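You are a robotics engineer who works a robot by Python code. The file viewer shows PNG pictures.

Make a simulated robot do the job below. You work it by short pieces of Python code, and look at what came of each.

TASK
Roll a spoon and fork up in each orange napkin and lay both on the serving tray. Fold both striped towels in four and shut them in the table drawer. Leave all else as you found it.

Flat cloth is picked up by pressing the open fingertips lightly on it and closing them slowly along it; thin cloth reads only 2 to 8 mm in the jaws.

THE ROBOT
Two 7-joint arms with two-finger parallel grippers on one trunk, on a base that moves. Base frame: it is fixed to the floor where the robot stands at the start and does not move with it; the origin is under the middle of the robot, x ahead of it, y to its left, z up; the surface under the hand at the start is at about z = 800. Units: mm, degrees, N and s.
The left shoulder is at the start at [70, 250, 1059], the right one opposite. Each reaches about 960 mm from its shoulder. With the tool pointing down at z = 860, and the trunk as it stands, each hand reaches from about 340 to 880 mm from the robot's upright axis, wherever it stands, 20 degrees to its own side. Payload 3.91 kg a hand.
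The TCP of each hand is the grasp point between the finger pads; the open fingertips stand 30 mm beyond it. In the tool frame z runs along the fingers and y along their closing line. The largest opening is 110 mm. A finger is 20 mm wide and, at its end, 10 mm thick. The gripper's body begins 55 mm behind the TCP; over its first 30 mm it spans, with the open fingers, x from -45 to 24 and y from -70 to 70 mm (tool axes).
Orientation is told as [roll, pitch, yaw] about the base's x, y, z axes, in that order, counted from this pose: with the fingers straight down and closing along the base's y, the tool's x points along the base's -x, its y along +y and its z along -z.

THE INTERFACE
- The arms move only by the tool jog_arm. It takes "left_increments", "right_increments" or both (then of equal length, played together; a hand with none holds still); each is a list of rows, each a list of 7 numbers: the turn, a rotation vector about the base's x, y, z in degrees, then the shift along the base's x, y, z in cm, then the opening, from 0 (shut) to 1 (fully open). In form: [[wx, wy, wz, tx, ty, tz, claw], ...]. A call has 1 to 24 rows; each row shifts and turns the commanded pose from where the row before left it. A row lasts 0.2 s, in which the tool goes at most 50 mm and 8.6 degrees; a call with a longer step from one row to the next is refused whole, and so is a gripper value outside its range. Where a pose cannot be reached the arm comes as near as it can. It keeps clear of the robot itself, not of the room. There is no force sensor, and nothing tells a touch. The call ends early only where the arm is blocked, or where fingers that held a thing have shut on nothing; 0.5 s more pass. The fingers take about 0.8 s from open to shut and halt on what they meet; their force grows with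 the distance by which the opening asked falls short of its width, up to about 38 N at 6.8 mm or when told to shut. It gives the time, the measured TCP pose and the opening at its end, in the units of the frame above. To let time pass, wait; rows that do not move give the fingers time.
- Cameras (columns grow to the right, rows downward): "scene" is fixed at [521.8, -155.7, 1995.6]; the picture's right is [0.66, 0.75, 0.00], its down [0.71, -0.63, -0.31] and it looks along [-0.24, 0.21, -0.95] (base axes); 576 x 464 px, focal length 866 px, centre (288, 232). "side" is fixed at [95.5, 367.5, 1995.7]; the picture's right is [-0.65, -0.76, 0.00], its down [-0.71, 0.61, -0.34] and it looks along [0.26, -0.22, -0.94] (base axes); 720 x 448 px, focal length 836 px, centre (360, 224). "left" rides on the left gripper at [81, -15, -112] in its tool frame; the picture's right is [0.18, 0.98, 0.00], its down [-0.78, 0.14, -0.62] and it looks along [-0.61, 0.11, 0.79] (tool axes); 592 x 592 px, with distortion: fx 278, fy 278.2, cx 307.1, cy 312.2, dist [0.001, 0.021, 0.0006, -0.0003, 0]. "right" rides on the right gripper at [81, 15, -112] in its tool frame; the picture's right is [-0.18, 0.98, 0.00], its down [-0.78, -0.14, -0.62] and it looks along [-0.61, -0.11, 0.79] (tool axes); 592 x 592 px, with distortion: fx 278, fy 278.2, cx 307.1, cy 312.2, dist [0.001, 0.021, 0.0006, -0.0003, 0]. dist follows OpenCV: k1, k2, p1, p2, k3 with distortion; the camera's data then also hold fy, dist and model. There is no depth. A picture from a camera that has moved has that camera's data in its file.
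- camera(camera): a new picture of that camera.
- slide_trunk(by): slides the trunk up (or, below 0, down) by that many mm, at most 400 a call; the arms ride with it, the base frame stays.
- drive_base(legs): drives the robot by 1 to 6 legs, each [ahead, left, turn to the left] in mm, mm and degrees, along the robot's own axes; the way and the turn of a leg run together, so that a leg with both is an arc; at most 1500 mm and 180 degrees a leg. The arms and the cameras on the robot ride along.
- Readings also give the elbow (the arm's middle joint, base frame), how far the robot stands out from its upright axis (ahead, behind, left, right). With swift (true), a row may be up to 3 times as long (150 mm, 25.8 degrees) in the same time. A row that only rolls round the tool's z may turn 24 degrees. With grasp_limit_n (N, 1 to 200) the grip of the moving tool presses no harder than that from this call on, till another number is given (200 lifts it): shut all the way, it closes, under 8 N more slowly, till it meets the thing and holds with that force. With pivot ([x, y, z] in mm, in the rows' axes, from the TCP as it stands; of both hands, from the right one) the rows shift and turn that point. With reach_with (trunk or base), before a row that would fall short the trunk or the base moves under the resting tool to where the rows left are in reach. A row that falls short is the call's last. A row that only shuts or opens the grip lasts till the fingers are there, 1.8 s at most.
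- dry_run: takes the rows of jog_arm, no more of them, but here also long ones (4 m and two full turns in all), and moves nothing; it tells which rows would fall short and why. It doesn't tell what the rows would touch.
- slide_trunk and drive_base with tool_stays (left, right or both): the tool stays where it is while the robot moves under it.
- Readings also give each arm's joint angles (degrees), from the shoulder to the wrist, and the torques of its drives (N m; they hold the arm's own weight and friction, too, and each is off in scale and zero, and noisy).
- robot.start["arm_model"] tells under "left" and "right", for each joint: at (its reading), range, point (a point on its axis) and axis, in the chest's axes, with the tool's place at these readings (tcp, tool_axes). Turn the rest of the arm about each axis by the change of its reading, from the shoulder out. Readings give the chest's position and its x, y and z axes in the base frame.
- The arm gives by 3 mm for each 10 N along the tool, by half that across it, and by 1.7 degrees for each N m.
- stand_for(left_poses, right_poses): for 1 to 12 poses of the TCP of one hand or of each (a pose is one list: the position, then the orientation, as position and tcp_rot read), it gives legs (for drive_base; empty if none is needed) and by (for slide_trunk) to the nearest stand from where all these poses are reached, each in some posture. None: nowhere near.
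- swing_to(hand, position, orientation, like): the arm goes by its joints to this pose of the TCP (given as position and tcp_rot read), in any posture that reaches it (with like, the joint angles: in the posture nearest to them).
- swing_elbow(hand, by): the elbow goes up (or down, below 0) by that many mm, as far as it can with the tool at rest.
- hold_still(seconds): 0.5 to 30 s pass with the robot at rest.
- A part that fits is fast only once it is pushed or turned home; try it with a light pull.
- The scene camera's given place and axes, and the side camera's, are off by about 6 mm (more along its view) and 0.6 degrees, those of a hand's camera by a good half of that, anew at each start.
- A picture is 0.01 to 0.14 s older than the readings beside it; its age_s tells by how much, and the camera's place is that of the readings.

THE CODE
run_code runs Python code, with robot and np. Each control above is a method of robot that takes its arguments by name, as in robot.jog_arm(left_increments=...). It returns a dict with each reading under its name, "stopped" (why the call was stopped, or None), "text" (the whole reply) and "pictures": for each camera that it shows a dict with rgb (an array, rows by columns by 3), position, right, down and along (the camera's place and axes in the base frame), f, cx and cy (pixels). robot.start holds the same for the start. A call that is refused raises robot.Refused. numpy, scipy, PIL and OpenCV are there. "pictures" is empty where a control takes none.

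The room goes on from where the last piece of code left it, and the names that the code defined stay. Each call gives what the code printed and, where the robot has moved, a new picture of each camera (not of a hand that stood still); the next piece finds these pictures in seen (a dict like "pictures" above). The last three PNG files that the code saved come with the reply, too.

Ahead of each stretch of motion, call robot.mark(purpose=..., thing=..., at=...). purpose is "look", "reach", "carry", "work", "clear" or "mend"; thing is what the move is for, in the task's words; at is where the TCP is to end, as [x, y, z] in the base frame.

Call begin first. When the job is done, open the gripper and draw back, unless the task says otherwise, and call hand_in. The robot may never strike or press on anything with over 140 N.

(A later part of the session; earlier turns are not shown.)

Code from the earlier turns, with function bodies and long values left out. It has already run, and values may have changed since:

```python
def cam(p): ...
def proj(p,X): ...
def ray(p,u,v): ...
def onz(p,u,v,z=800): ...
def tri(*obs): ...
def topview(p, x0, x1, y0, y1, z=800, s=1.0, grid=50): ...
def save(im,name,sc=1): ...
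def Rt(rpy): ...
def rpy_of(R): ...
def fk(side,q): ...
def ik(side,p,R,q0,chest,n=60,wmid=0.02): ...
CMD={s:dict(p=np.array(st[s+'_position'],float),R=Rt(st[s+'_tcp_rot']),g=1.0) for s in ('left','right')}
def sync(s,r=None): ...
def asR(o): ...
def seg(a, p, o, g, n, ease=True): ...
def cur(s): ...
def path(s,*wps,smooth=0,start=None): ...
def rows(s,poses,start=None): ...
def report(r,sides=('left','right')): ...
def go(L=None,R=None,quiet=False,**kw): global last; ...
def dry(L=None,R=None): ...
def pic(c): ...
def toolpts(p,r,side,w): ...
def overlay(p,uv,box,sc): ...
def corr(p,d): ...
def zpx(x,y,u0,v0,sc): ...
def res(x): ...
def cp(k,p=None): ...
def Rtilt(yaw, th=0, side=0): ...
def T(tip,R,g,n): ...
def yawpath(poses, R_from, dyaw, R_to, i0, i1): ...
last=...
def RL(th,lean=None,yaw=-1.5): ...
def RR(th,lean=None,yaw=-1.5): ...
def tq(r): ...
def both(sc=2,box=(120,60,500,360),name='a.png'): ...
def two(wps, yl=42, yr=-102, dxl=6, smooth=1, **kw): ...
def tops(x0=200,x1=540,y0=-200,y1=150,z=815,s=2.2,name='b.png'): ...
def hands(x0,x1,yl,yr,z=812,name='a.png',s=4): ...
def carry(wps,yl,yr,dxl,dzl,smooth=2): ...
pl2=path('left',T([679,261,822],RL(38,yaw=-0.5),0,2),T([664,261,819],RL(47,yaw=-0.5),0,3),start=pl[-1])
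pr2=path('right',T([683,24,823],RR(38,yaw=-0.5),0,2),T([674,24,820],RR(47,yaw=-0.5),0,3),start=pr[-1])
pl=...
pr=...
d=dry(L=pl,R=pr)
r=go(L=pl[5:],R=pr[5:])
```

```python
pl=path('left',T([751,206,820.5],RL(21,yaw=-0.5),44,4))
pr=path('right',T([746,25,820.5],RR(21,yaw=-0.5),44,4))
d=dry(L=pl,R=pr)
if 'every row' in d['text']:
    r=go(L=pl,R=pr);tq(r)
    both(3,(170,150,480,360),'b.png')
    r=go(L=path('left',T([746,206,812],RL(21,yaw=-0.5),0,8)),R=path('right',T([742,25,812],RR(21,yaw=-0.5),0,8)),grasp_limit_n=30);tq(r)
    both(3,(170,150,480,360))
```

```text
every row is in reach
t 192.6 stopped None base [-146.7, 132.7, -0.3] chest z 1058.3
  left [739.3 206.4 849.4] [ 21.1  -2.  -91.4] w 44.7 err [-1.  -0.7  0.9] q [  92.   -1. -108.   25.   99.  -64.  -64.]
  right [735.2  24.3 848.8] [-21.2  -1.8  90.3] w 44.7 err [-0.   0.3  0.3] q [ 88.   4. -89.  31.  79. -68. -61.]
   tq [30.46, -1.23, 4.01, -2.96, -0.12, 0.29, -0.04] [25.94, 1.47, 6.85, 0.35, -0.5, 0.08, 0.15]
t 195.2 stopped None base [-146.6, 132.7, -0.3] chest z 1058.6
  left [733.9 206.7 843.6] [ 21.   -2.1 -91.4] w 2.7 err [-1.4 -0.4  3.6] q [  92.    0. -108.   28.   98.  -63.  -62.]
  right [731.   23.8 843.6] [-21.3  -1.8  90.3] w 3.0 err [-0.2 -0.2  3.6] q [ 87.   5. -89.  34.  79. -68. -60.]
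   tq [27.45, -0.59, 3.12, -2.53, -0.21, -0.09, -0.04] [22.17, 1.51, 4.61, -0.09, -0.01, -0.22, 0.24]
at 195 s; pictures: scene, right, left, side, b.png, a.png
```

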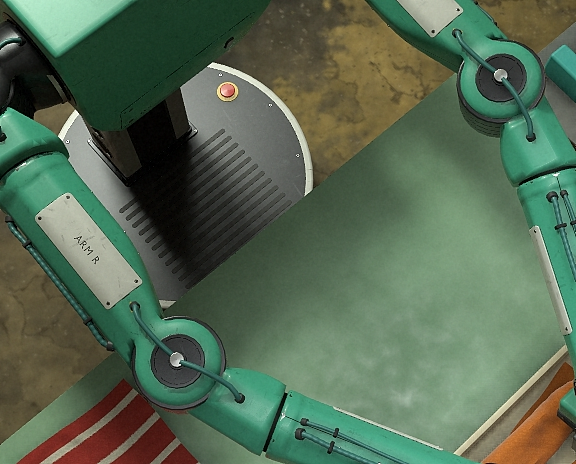

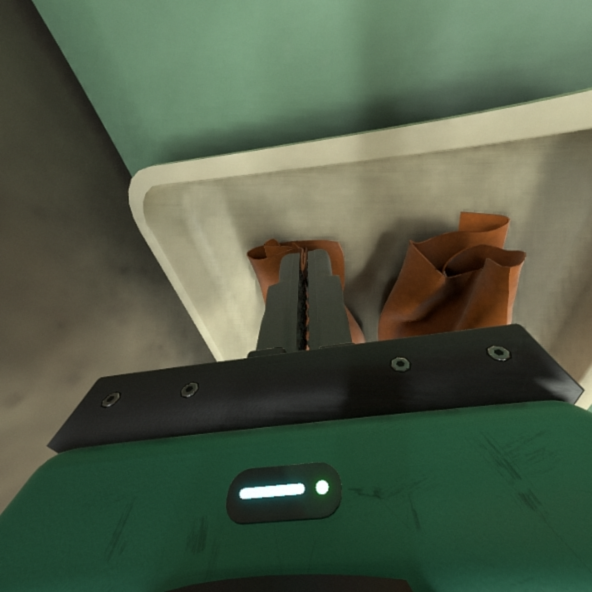

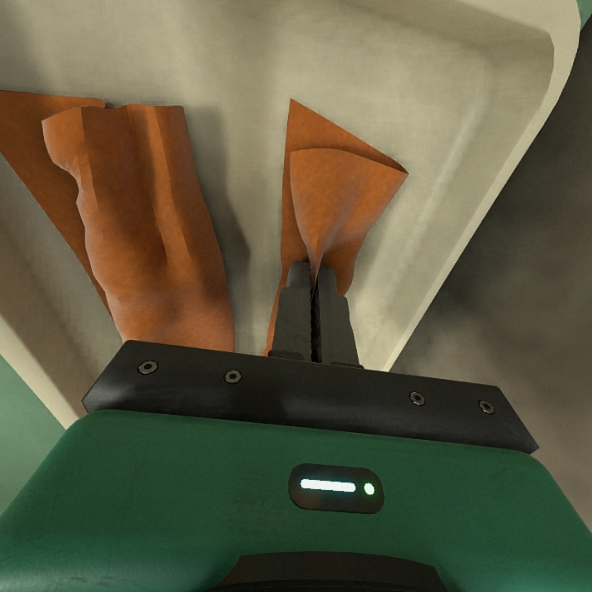

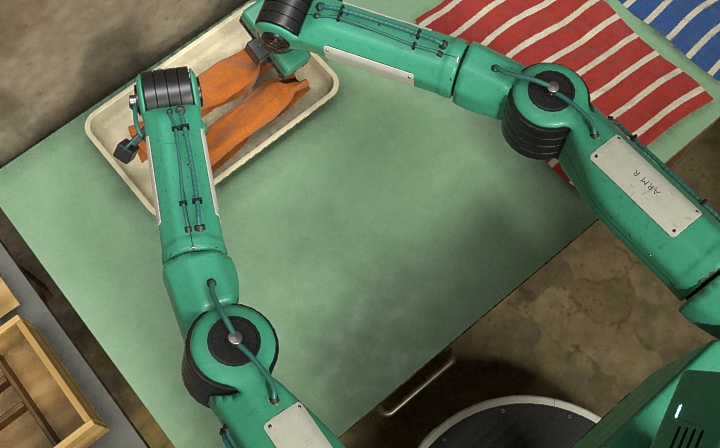

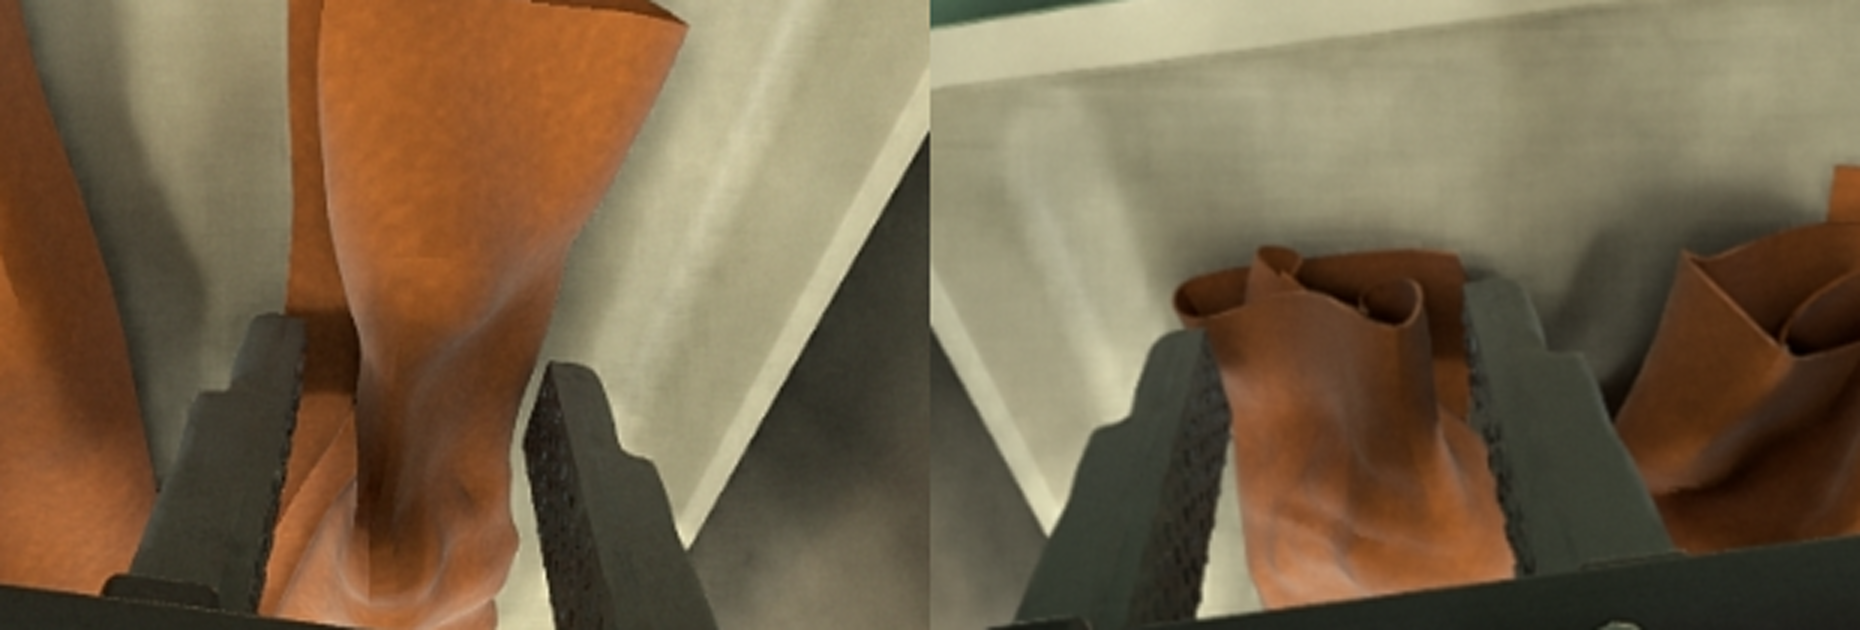

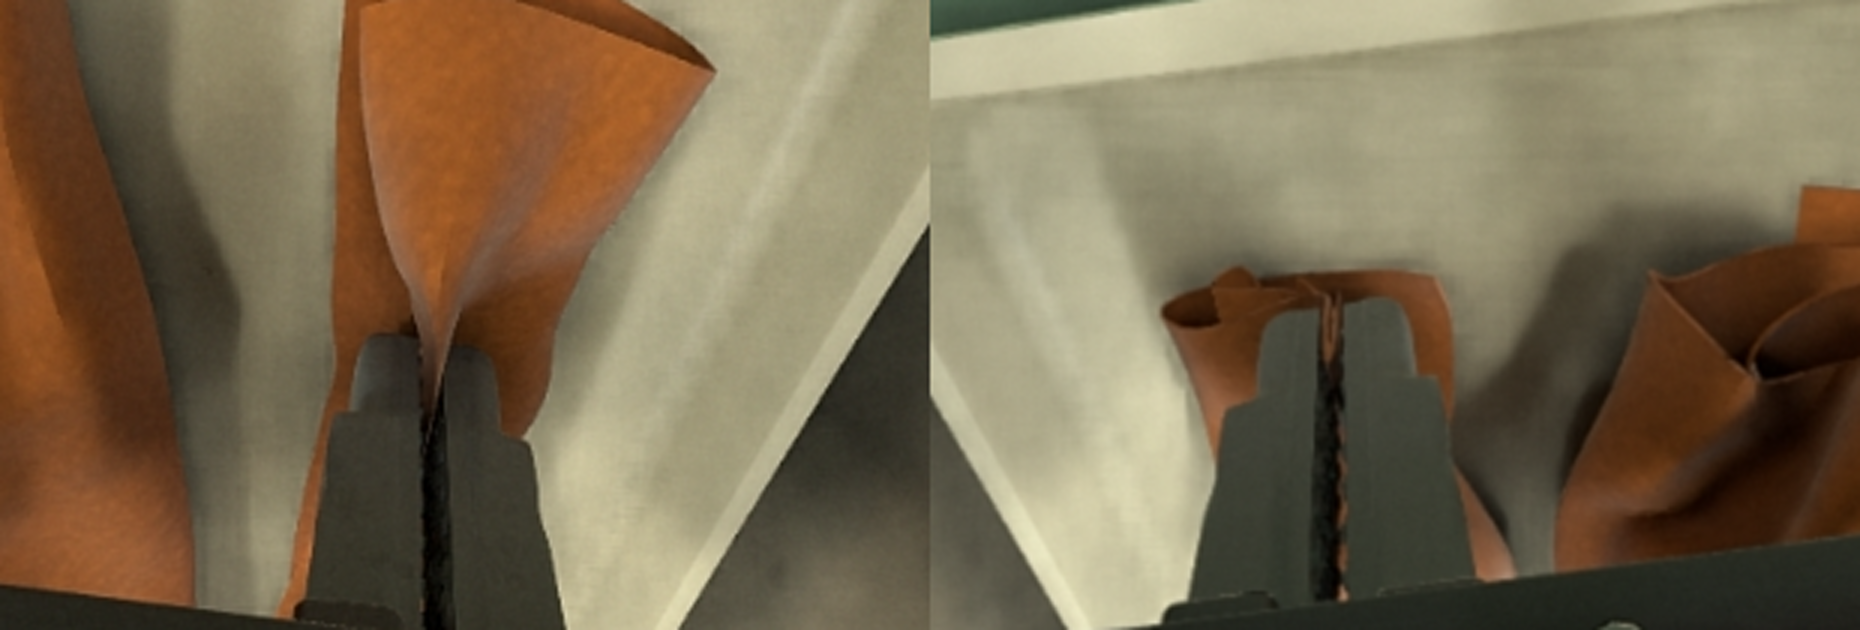

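```python
pl=path('left',T([744,206,865],RL(23,yaw=-0.5),0,4),T([730,206,930],RL(25,yaw=-0.5),0,4),smooth=1)
pr=path('right',T([741,24,865],RR(23,yaw=-0.5),0,4),T([727,24,928],RR(25,yaw=-0.5),0,4),smooth=1)
r=go(L=pl,R=pr)
both(3,(170,100,480,360))
save(topview(cp('side'),580,870,-80,350,z=815,s=3,grid=50),'b.png')
```

```text
t 198.0 stopped None base [-146.7, 132.7, -0.3] chest z 1058.1
  left [717.2 206.  957.7] [ 24.7  -1.9 -91.5] w 2.7 err [-0.1 -1.2  0.5] q [ 104.    6. -111.   43.  100.  -65.  -54.]
  right [714.1  22.8 955.6] [-25.   -1.8  90.5] w 2.7 err [-0.2 -0.3  0.4] q [ 97.  12. -92.  47.  82. -73. -53.]
at 199 s; pictures: scene, right, left, side, a.png, b.png
```

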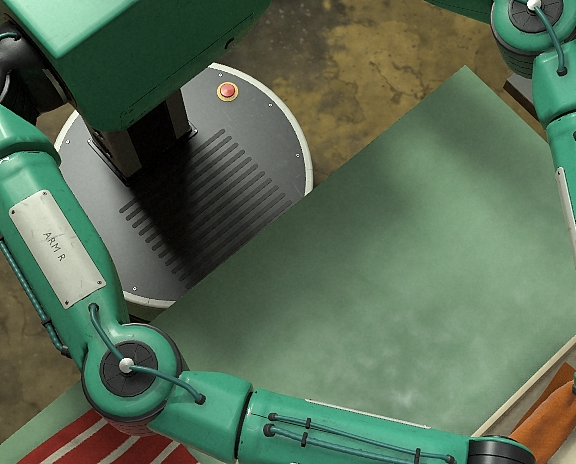

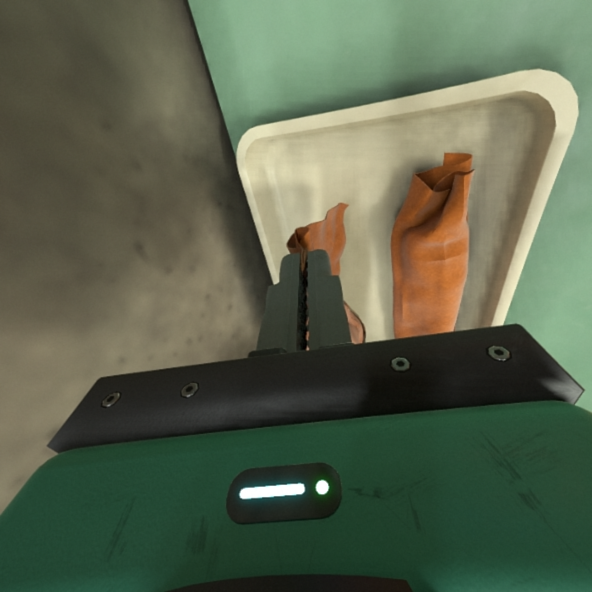

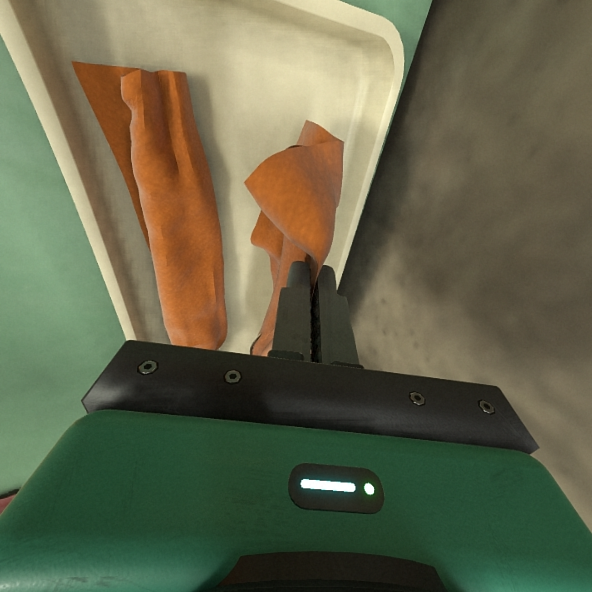

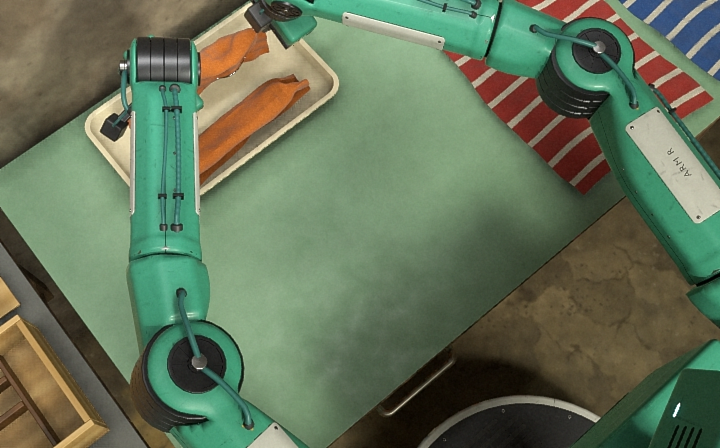

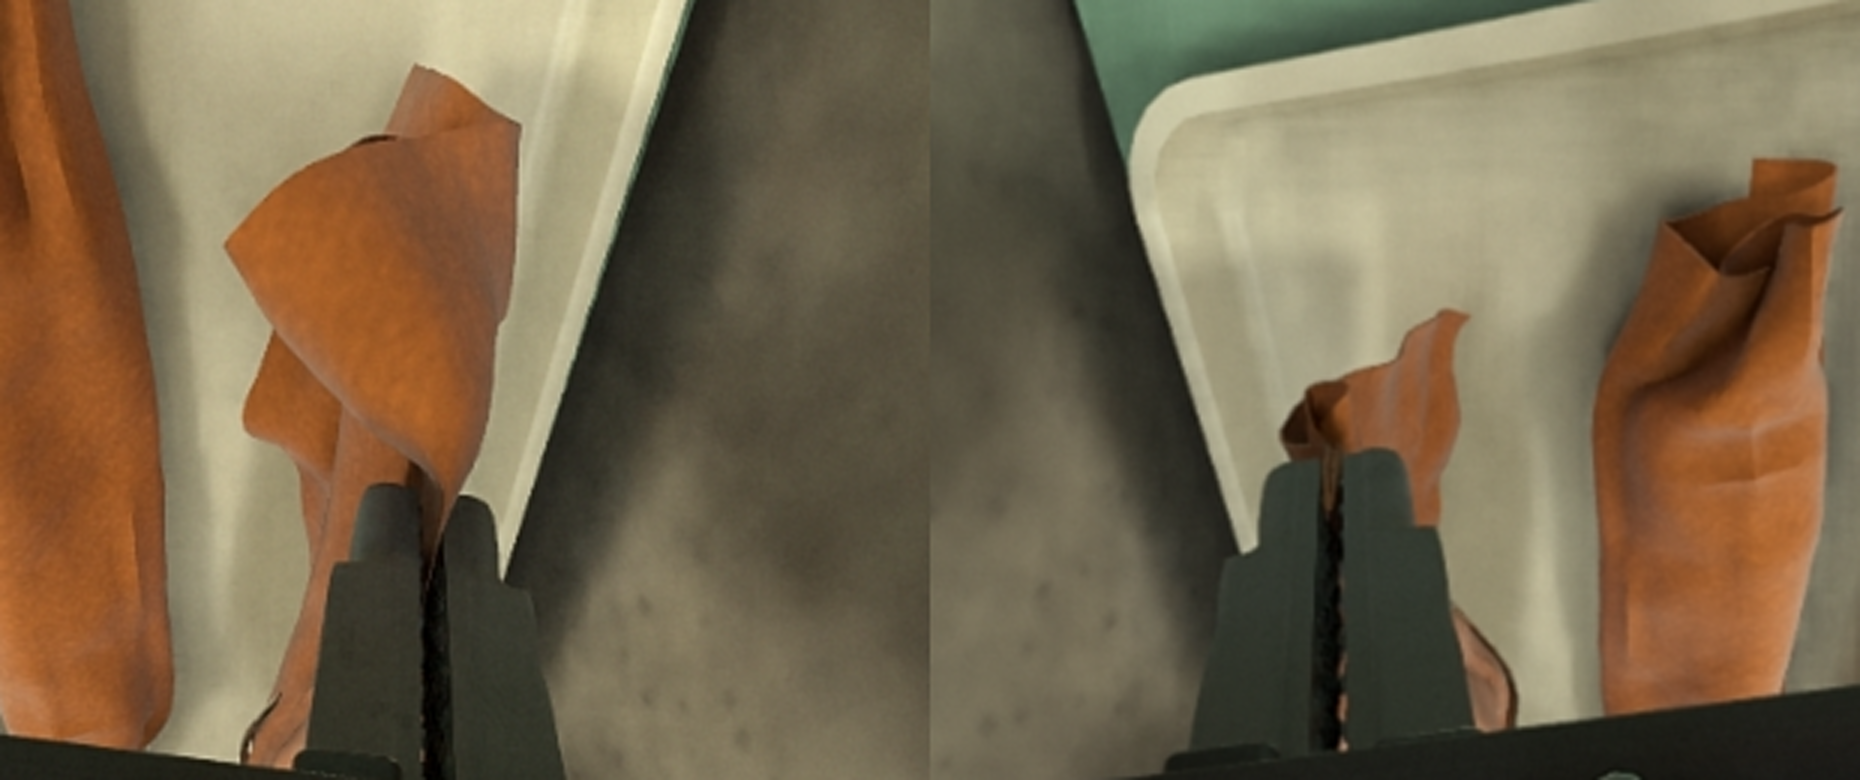

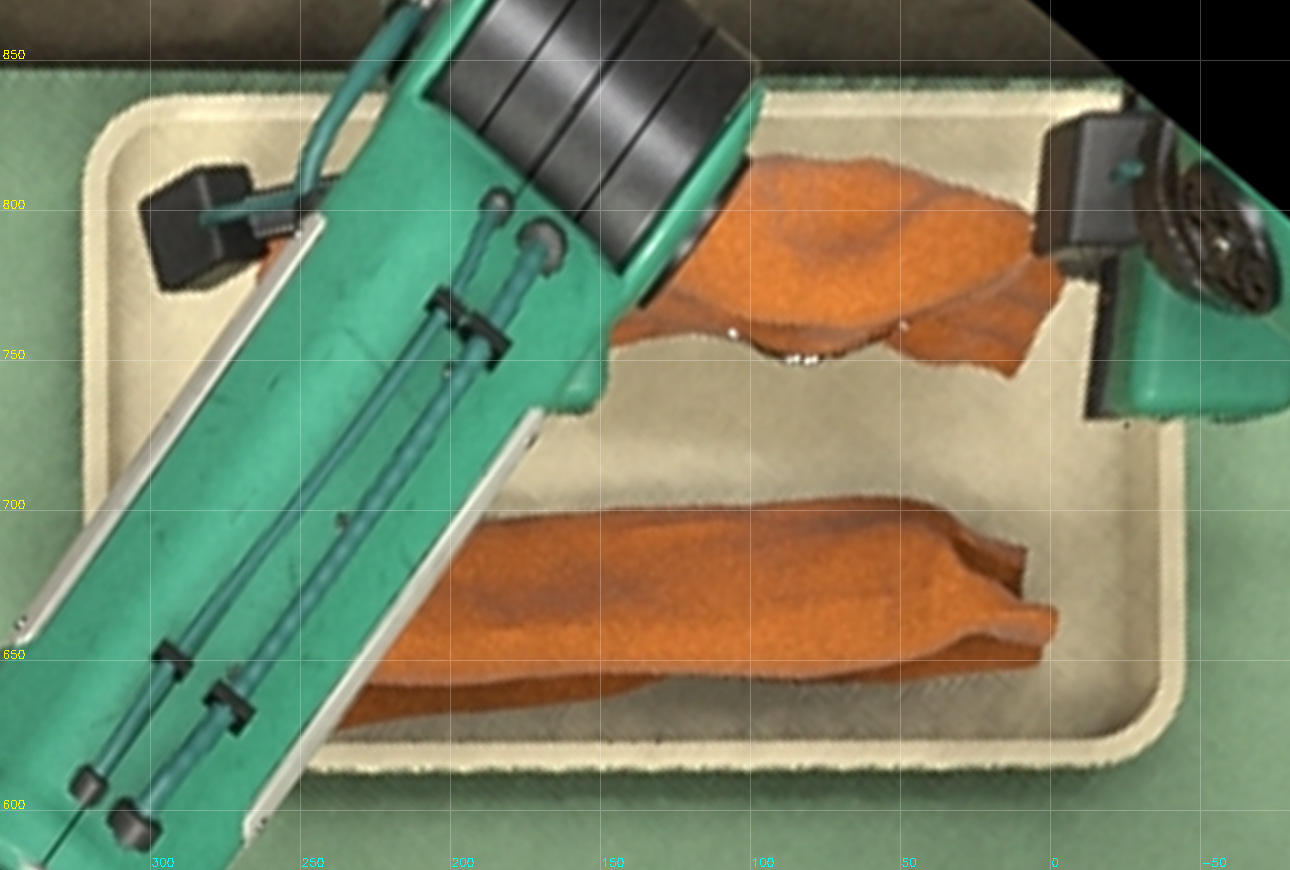

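```python
pl,pr=carry([(560,14,925,8,6),(505,14,872,2,3),(445,14,835,0,3),(405,14,817,0,3)],206,24,3,3,smooth=2)
robot.mark(purpose='mend',thing='right napkin roll',at=list(pr[-1][0]))
r=go(L=pl,R=pr)
both(3,(120,100,480,360))
tops(320,580,-30,330,z=812,name='c.png')
```

```text
t 202.7 stopped None base [-146.7, 132.7, -0.3] chest z 1059.1
  left [407.5 220.2 851.3] [  0.   -2.2 -90.3] w 2.7 err [-0.5 -0.8  1.3] q [ 108.   28. -115.  104.  103.  -68.  -20.]
  right [404.9  36.4 847.8] [ 0.1 -1.9 89.3] w 2.7 err [-0.1 -0.6  0.8] q [ 89.  32. -92. 105.  89. -86. -17.]
at 203 s; pictures: scene, right, left, side, c.png
```

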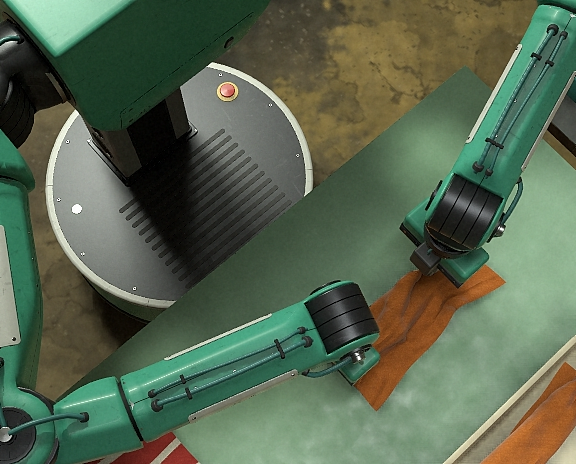

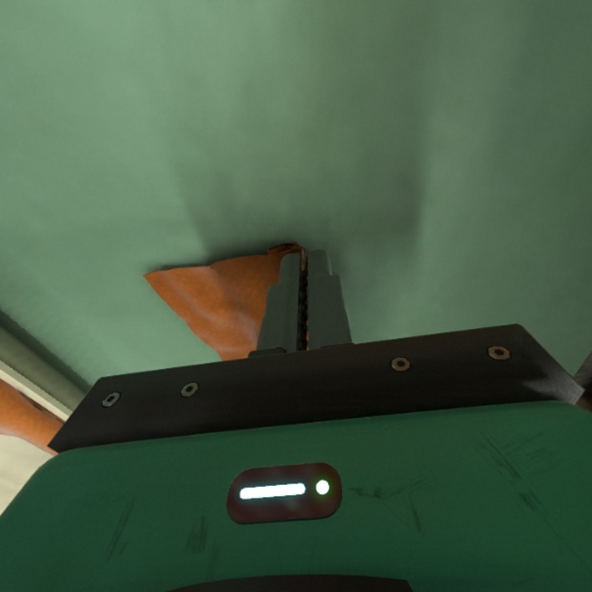

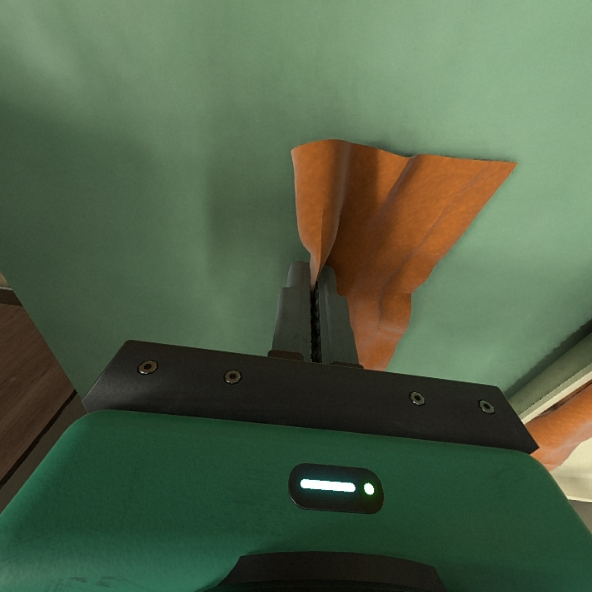

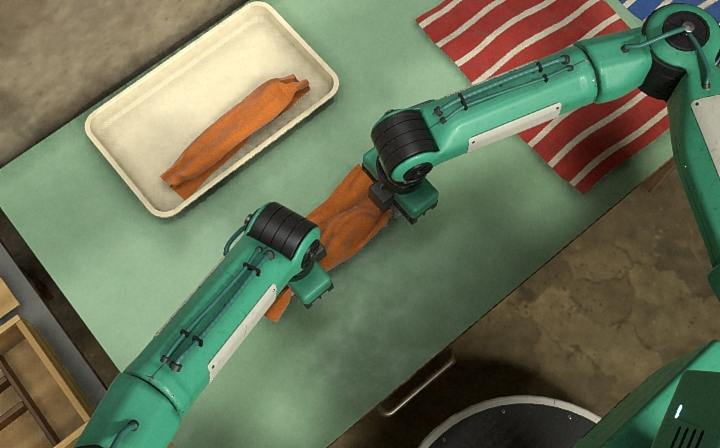

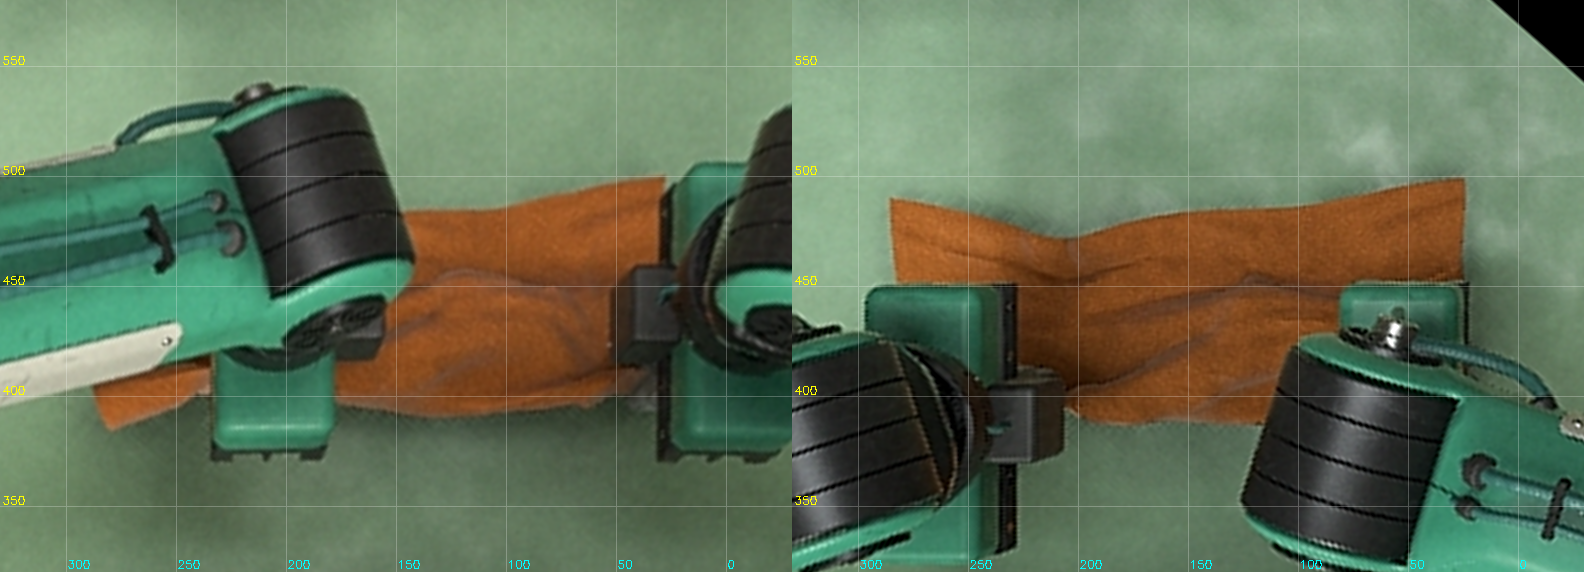

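```python
pl=path('left',T([408,220,821],RL(0,yaw=-0.5),22,2),T([412,222,860],RL(0),24,2),T([466,248,850],RL(0),24,3),T([468,250,815],RL(0),24,2),smooth=1)
pr=path('right',T([405,38,818],RR(0,yaw=-0.5),22,2),T([410,39,860],RR(0),24,2),T([476,56,850],RR(0),24,3),T([478,57,815],RR(0),24,2),smooth=1)
r=go(L=pl,R=pr)
hands(380,530,250,57,z=805)
```

```text
t 205.2 stopped None base [-146.7, 132.7, -0.3] chest z 1058.7
  left [467.4 250.5 846.2] [ -0.1  -1.9 -91.5] w 23.4 err [-0.6 -0.5  1.2] q [ 106.   28. -115.   94.  104.  -70.  -31.]
  right [477.2  56.  845.6] [-0.3 -2.  88.6] w 22.8 err [-0.8  0.   0.6] q [ 90.  26. -92.  90.  90. -86. -25.]
at 205 s; pictures: scene, right, left, side, a.png
```

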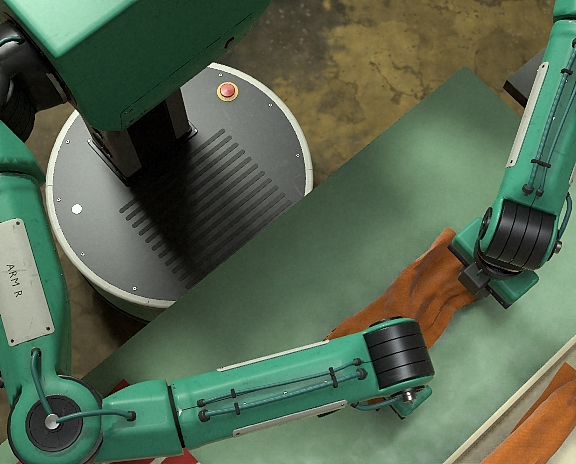

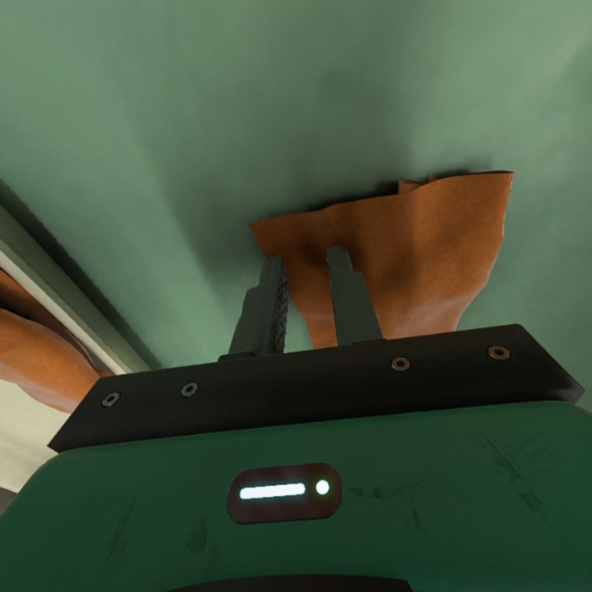

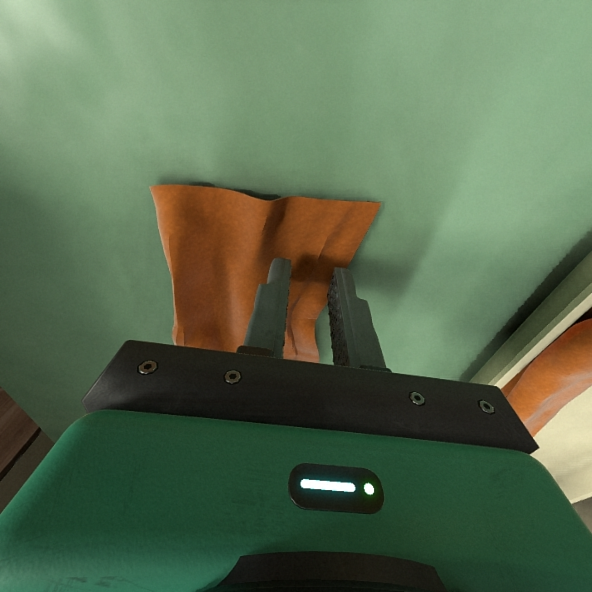

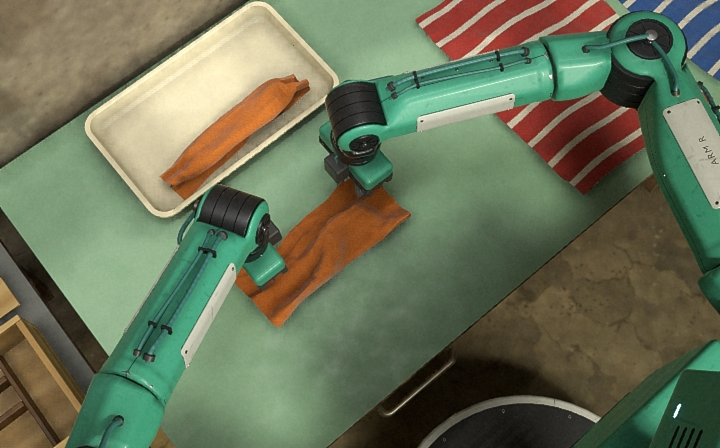

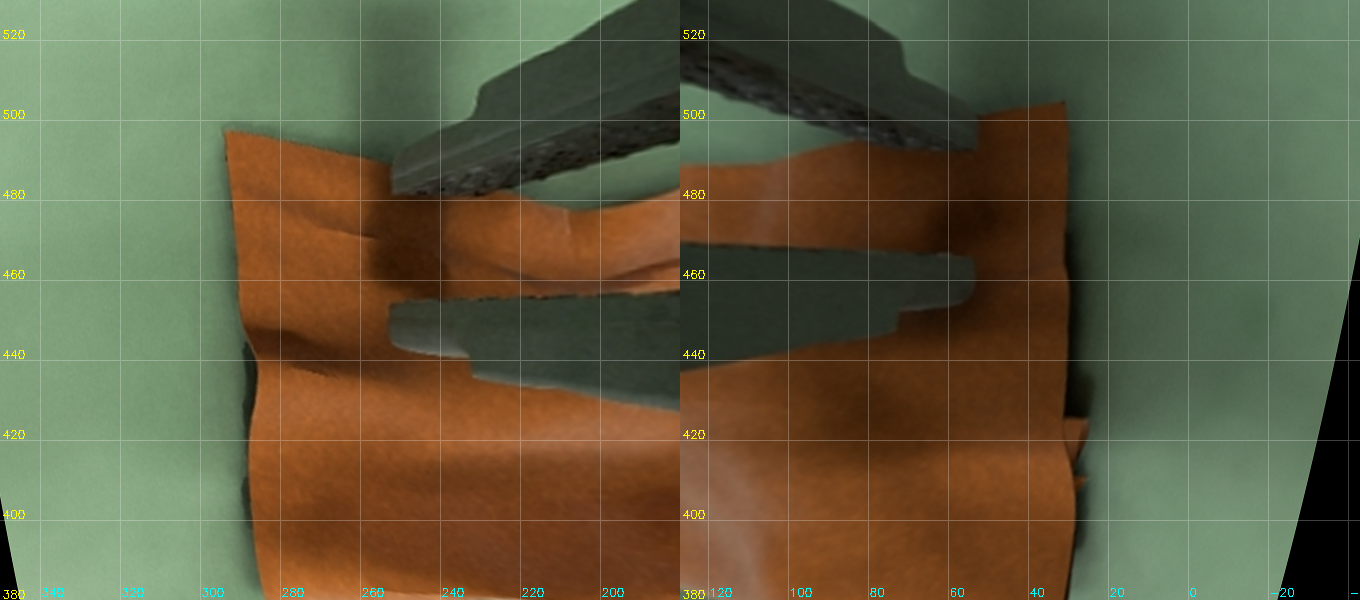

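```python
r=go(L=path('left',T([470,250,800.7],RL(0),24,3)),R=path('right',T([482,57,800.7],RR(0),24,3)),quiet=True)
r=go(L=path('left',T([461,250,800.7],RL(0),0,6)),R=path('right',T([472,57,800.7],RR(0),0,6)));tq(r)
if min(r['left_gripper_width'],r['right_gripper_width'])>1.0:
    pl=path('left',T([450,251,855],RL(0),0,3),T([400,252,905],RL(0),0,3),T([385,252,965],RL(0),0,4),smooth=2)
    pr=path('right',T([455,57,855],RR(0),0,3),T([398,57,905],RR(0),0,3),T([382,57,965],RR(0),0,4),smooth=2)
    r=go(L=pl,R=pr)
    both(3,(120,100,480,360))
    tops(320,580,-30,330,z=812,name='c.png')
```

```text
t 207.8 stopped None base [-146.6, 132.7, -0.3] chest z 1058.5
  left [461.3 250.4 833.3] [  0.2  -2.1 -91.5] w 1.8 err [ 0.3 -0.6  2.6] q [ 106.   29. -116.   95.  103.  -68.  -30.]
  right [472.4  56.3 834. ] [-0.3 -2.  88.6] w 1.8 err [0.4 0.3 3.3] q [ 88.  26. -93.  90.  89. -85. -24.]
   tq [22.56, -0.63, 7.82, -1.26, 0.02, -0.1, 0.0] [17.67, 1.65, 10.95, -0.37, 0.45, -0.48, 0.1]
t 210.6 stopped None base [-146.7, 132.7, -0.3] chest z 1058.5
  left [384.8 251.9 996.2] [  0.2  -2.2 -91.4] w 1.8 err [-0.2 -1.1  1.2] q [ 120.   35. -108.  107.  114.  -81.  -24.]
  right [382.3  55.9 995.8] [ 0.  -1.9 88.7] w 1.8 err [ 0.3 -0.1  0.8] q [101.  30. -84. 105. 102. -97. -12.]
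at 211 s; pictures: scene, right, left, side, c.png
```

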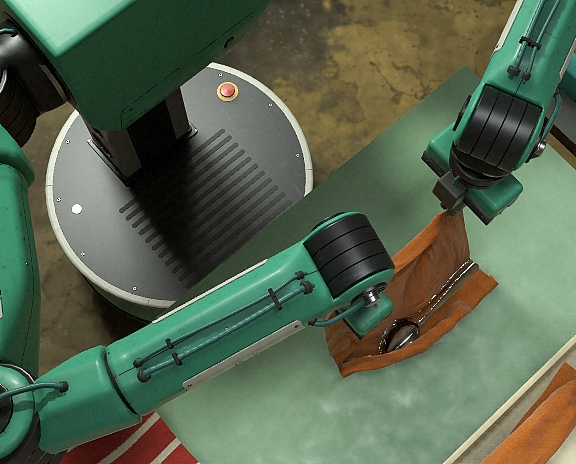

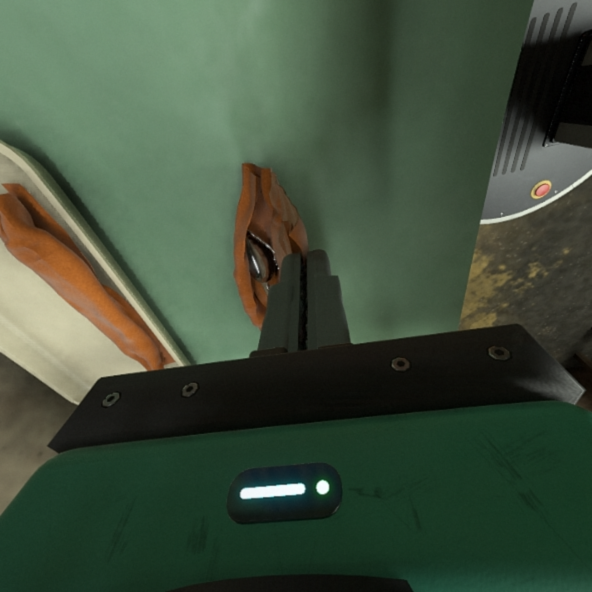

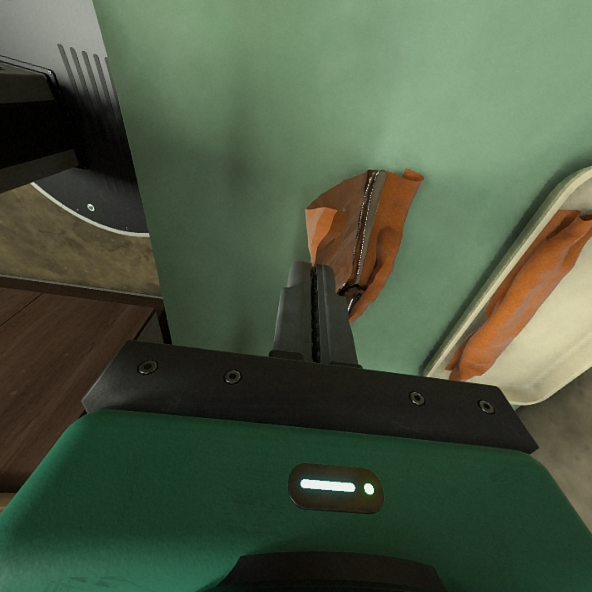

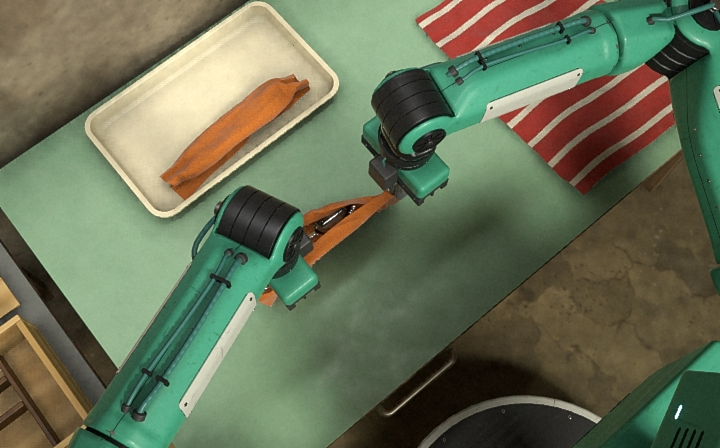

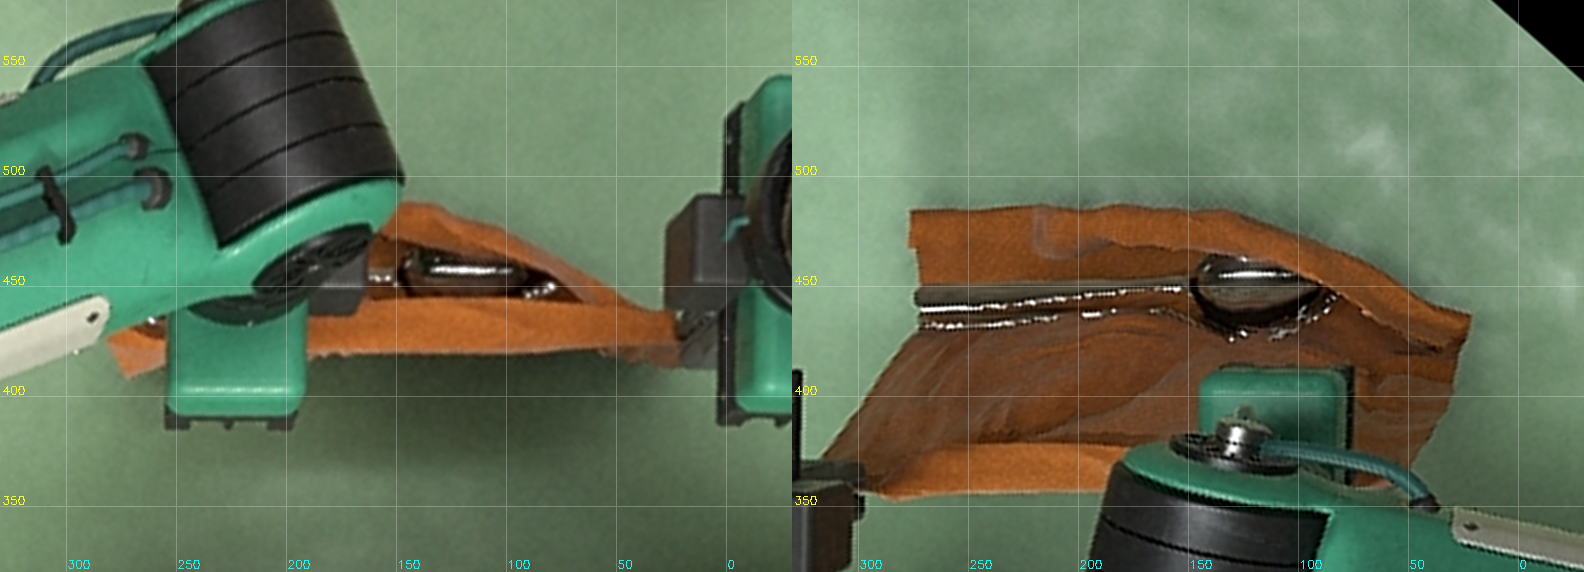

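```python
import inspect
print(CMD)
report(last)
```

```text
{'left': {'p': array([385.02740687, 253.04662613, 994.98172481]), 'R': array([[ 0.026161  ,  0.99965732, -0.00091356],
       [ 0.99904836, -0.02617695, -0.03488754],
       [-0.0348995 ,  0.        , -0.99939083]]), 'g': 0.0}, 'right': {'p': array([381.97259313,  55.95337387, 994.98172481]), 'R': array([[-0.026161  , -0.99965732,  0.00091356],
       [-0.99904836,  0.02617695,  0.03488754],
       [-0.0348995 , -0.        , -0.99939083]]), 'g': 0.0}}
t 210.6 stopped None base [-146.7, 132.7, -0.3] chest z 1058.5
  left [384.8 251.9 996.2] [  0.2  -2.2 -91.4] w 1.8 err [-0.2 -1.1  1.2] q [ 120.   35. -108.  107.  114.  -81.  -24.]
  right [382.3  55.9 995.8] [ 0.  -1.9 88.7] w 1.8 err [ 0.3 -0.1  0.8] q [101.  30. -84. 105. 102. -97. -12.]
at 211 s; pictures: none, as the robot has not moved
```

```python
save(pic('scene')['rgb'],'a.png',2)
save(pic('side')['rgb'],'b.png',2)
both(1.5,(0,0,592,592),'c.png')
```

```text
at 211 s; pictures: a.png, b.png, c.png
```

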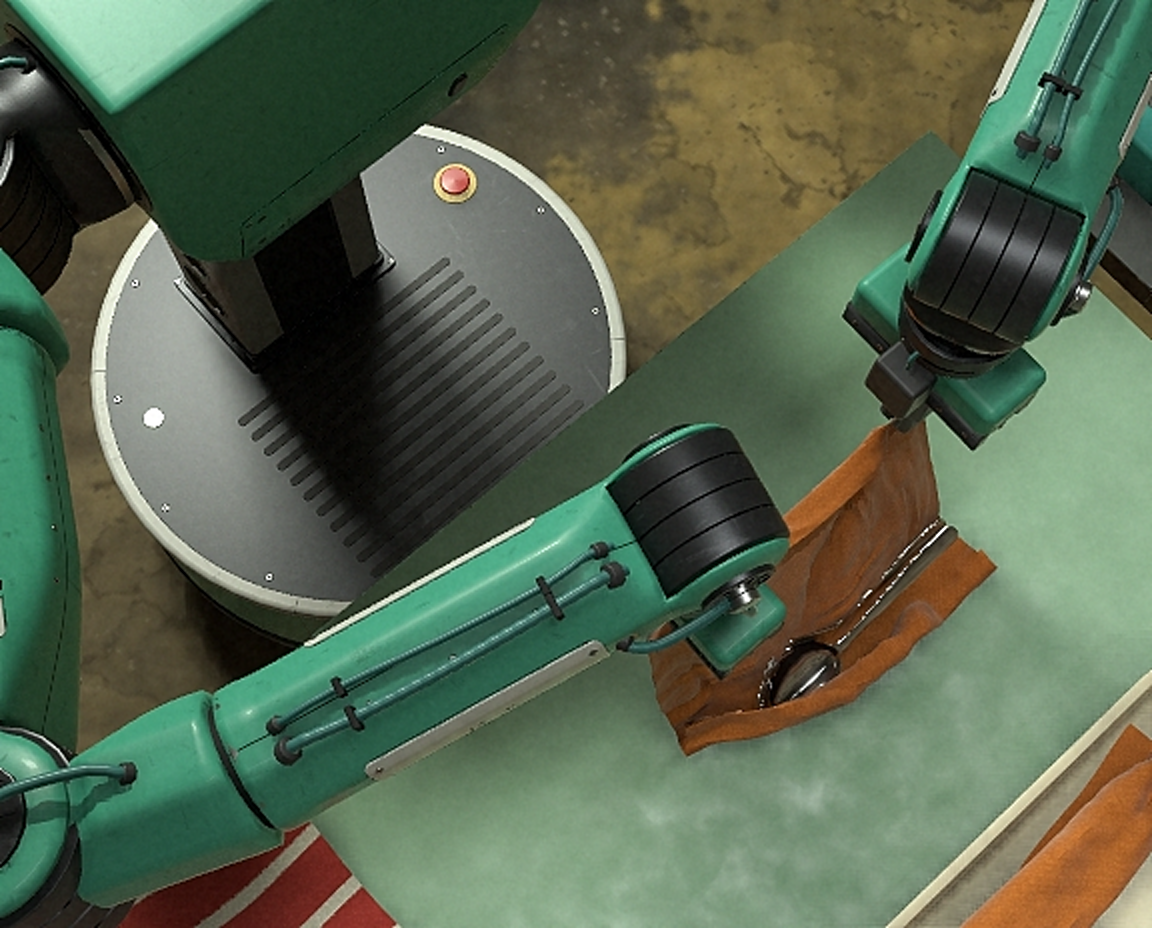

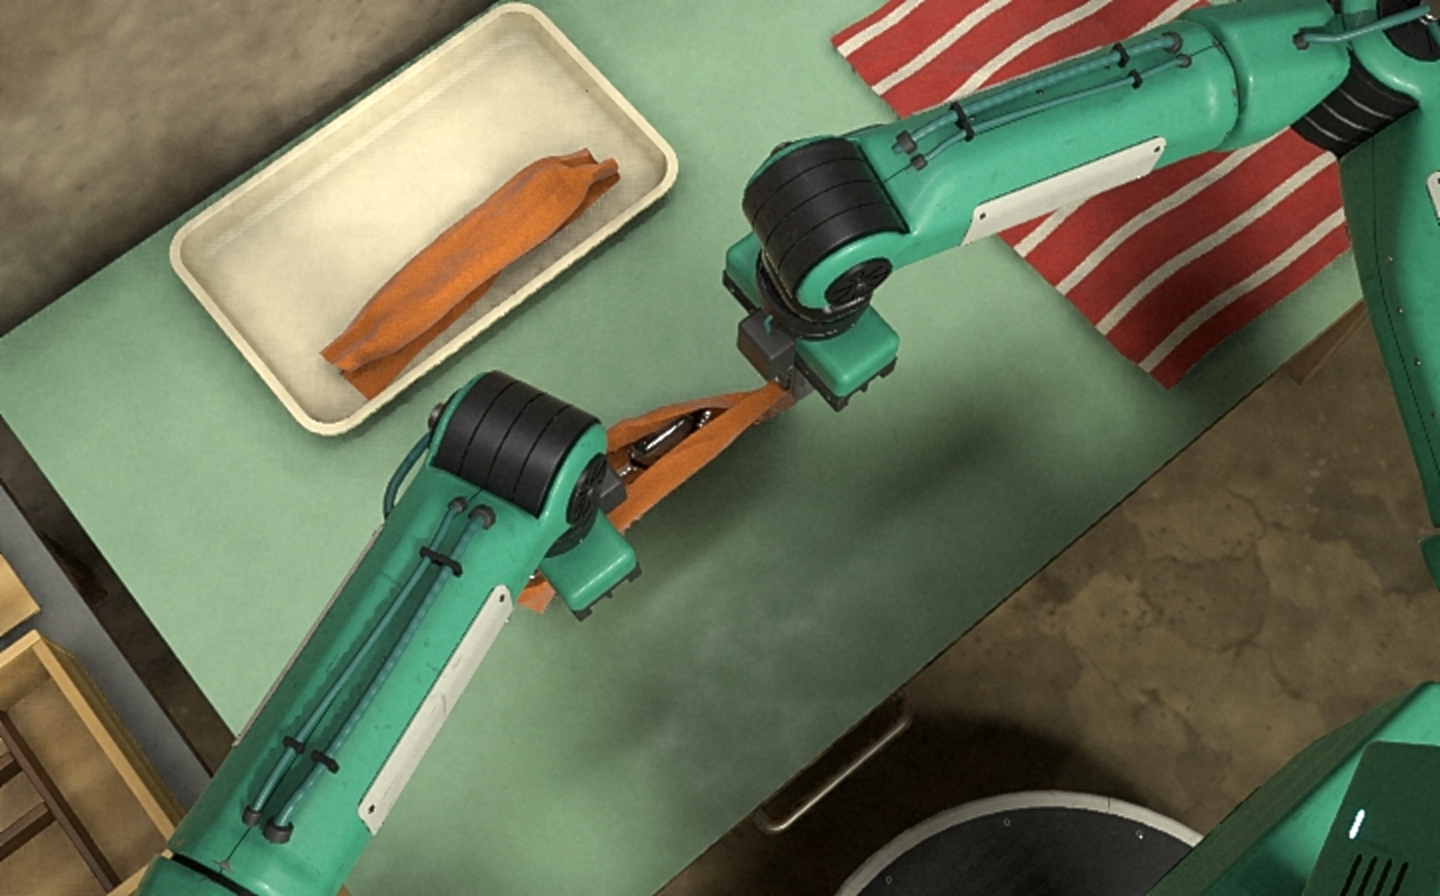

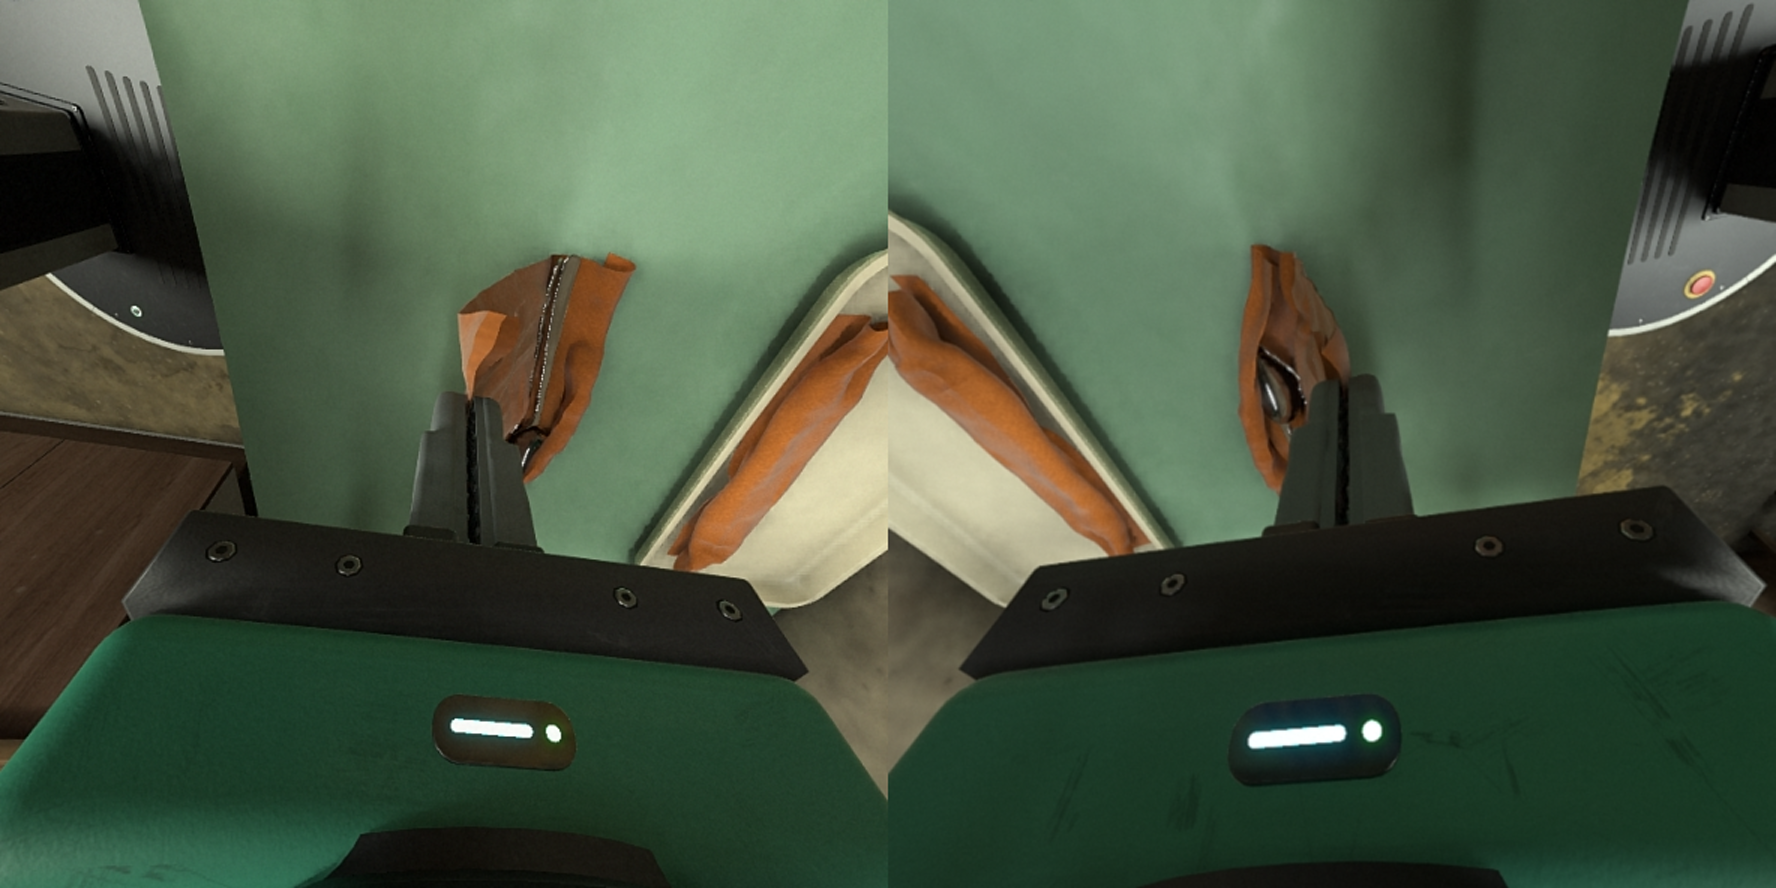

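```python
robot.mark(purpose='mend',thing='right napkin roll',at=[500,57,1075])
pl=path('left',T([455,252,1000],RL(0),0,4),T([503,252,1042],RL(0),0,5),smooth=2)
pr=path('right',T([452,57,1000],RR(0),0,4),T([500,57,1042],RR(0),0,5),smooth=2)
go(L=pl,R=pr)
save(pic('scene')['rgb'],'a.png',2)
save(pic('side')['rgb'],'b.png',2)
both(2.5,(150,100,480,400),'c.png')
```

```text
t 212.9 stopped None base [-146.7, 132.7, -0.3] chest z 1059.3
  left [ 503.2  251.5 1072.7] [  0.1  -2.  -91.3] w 1.8 err [ 0.2 -1.5  0.7] q [ 120.   25. -107.   78.  118.  -91.  -41.]
  right [ 499.9   55.4 1072.7] [-0.1 -2.  88.8] w 1.8 err [-0.1 -0.6  0.7] q [ 106.   21.  -83.   76.  102. -103.  -31.]
at 214 s; pictures: scene, right, left, side, a.png, b.png, c.png
```

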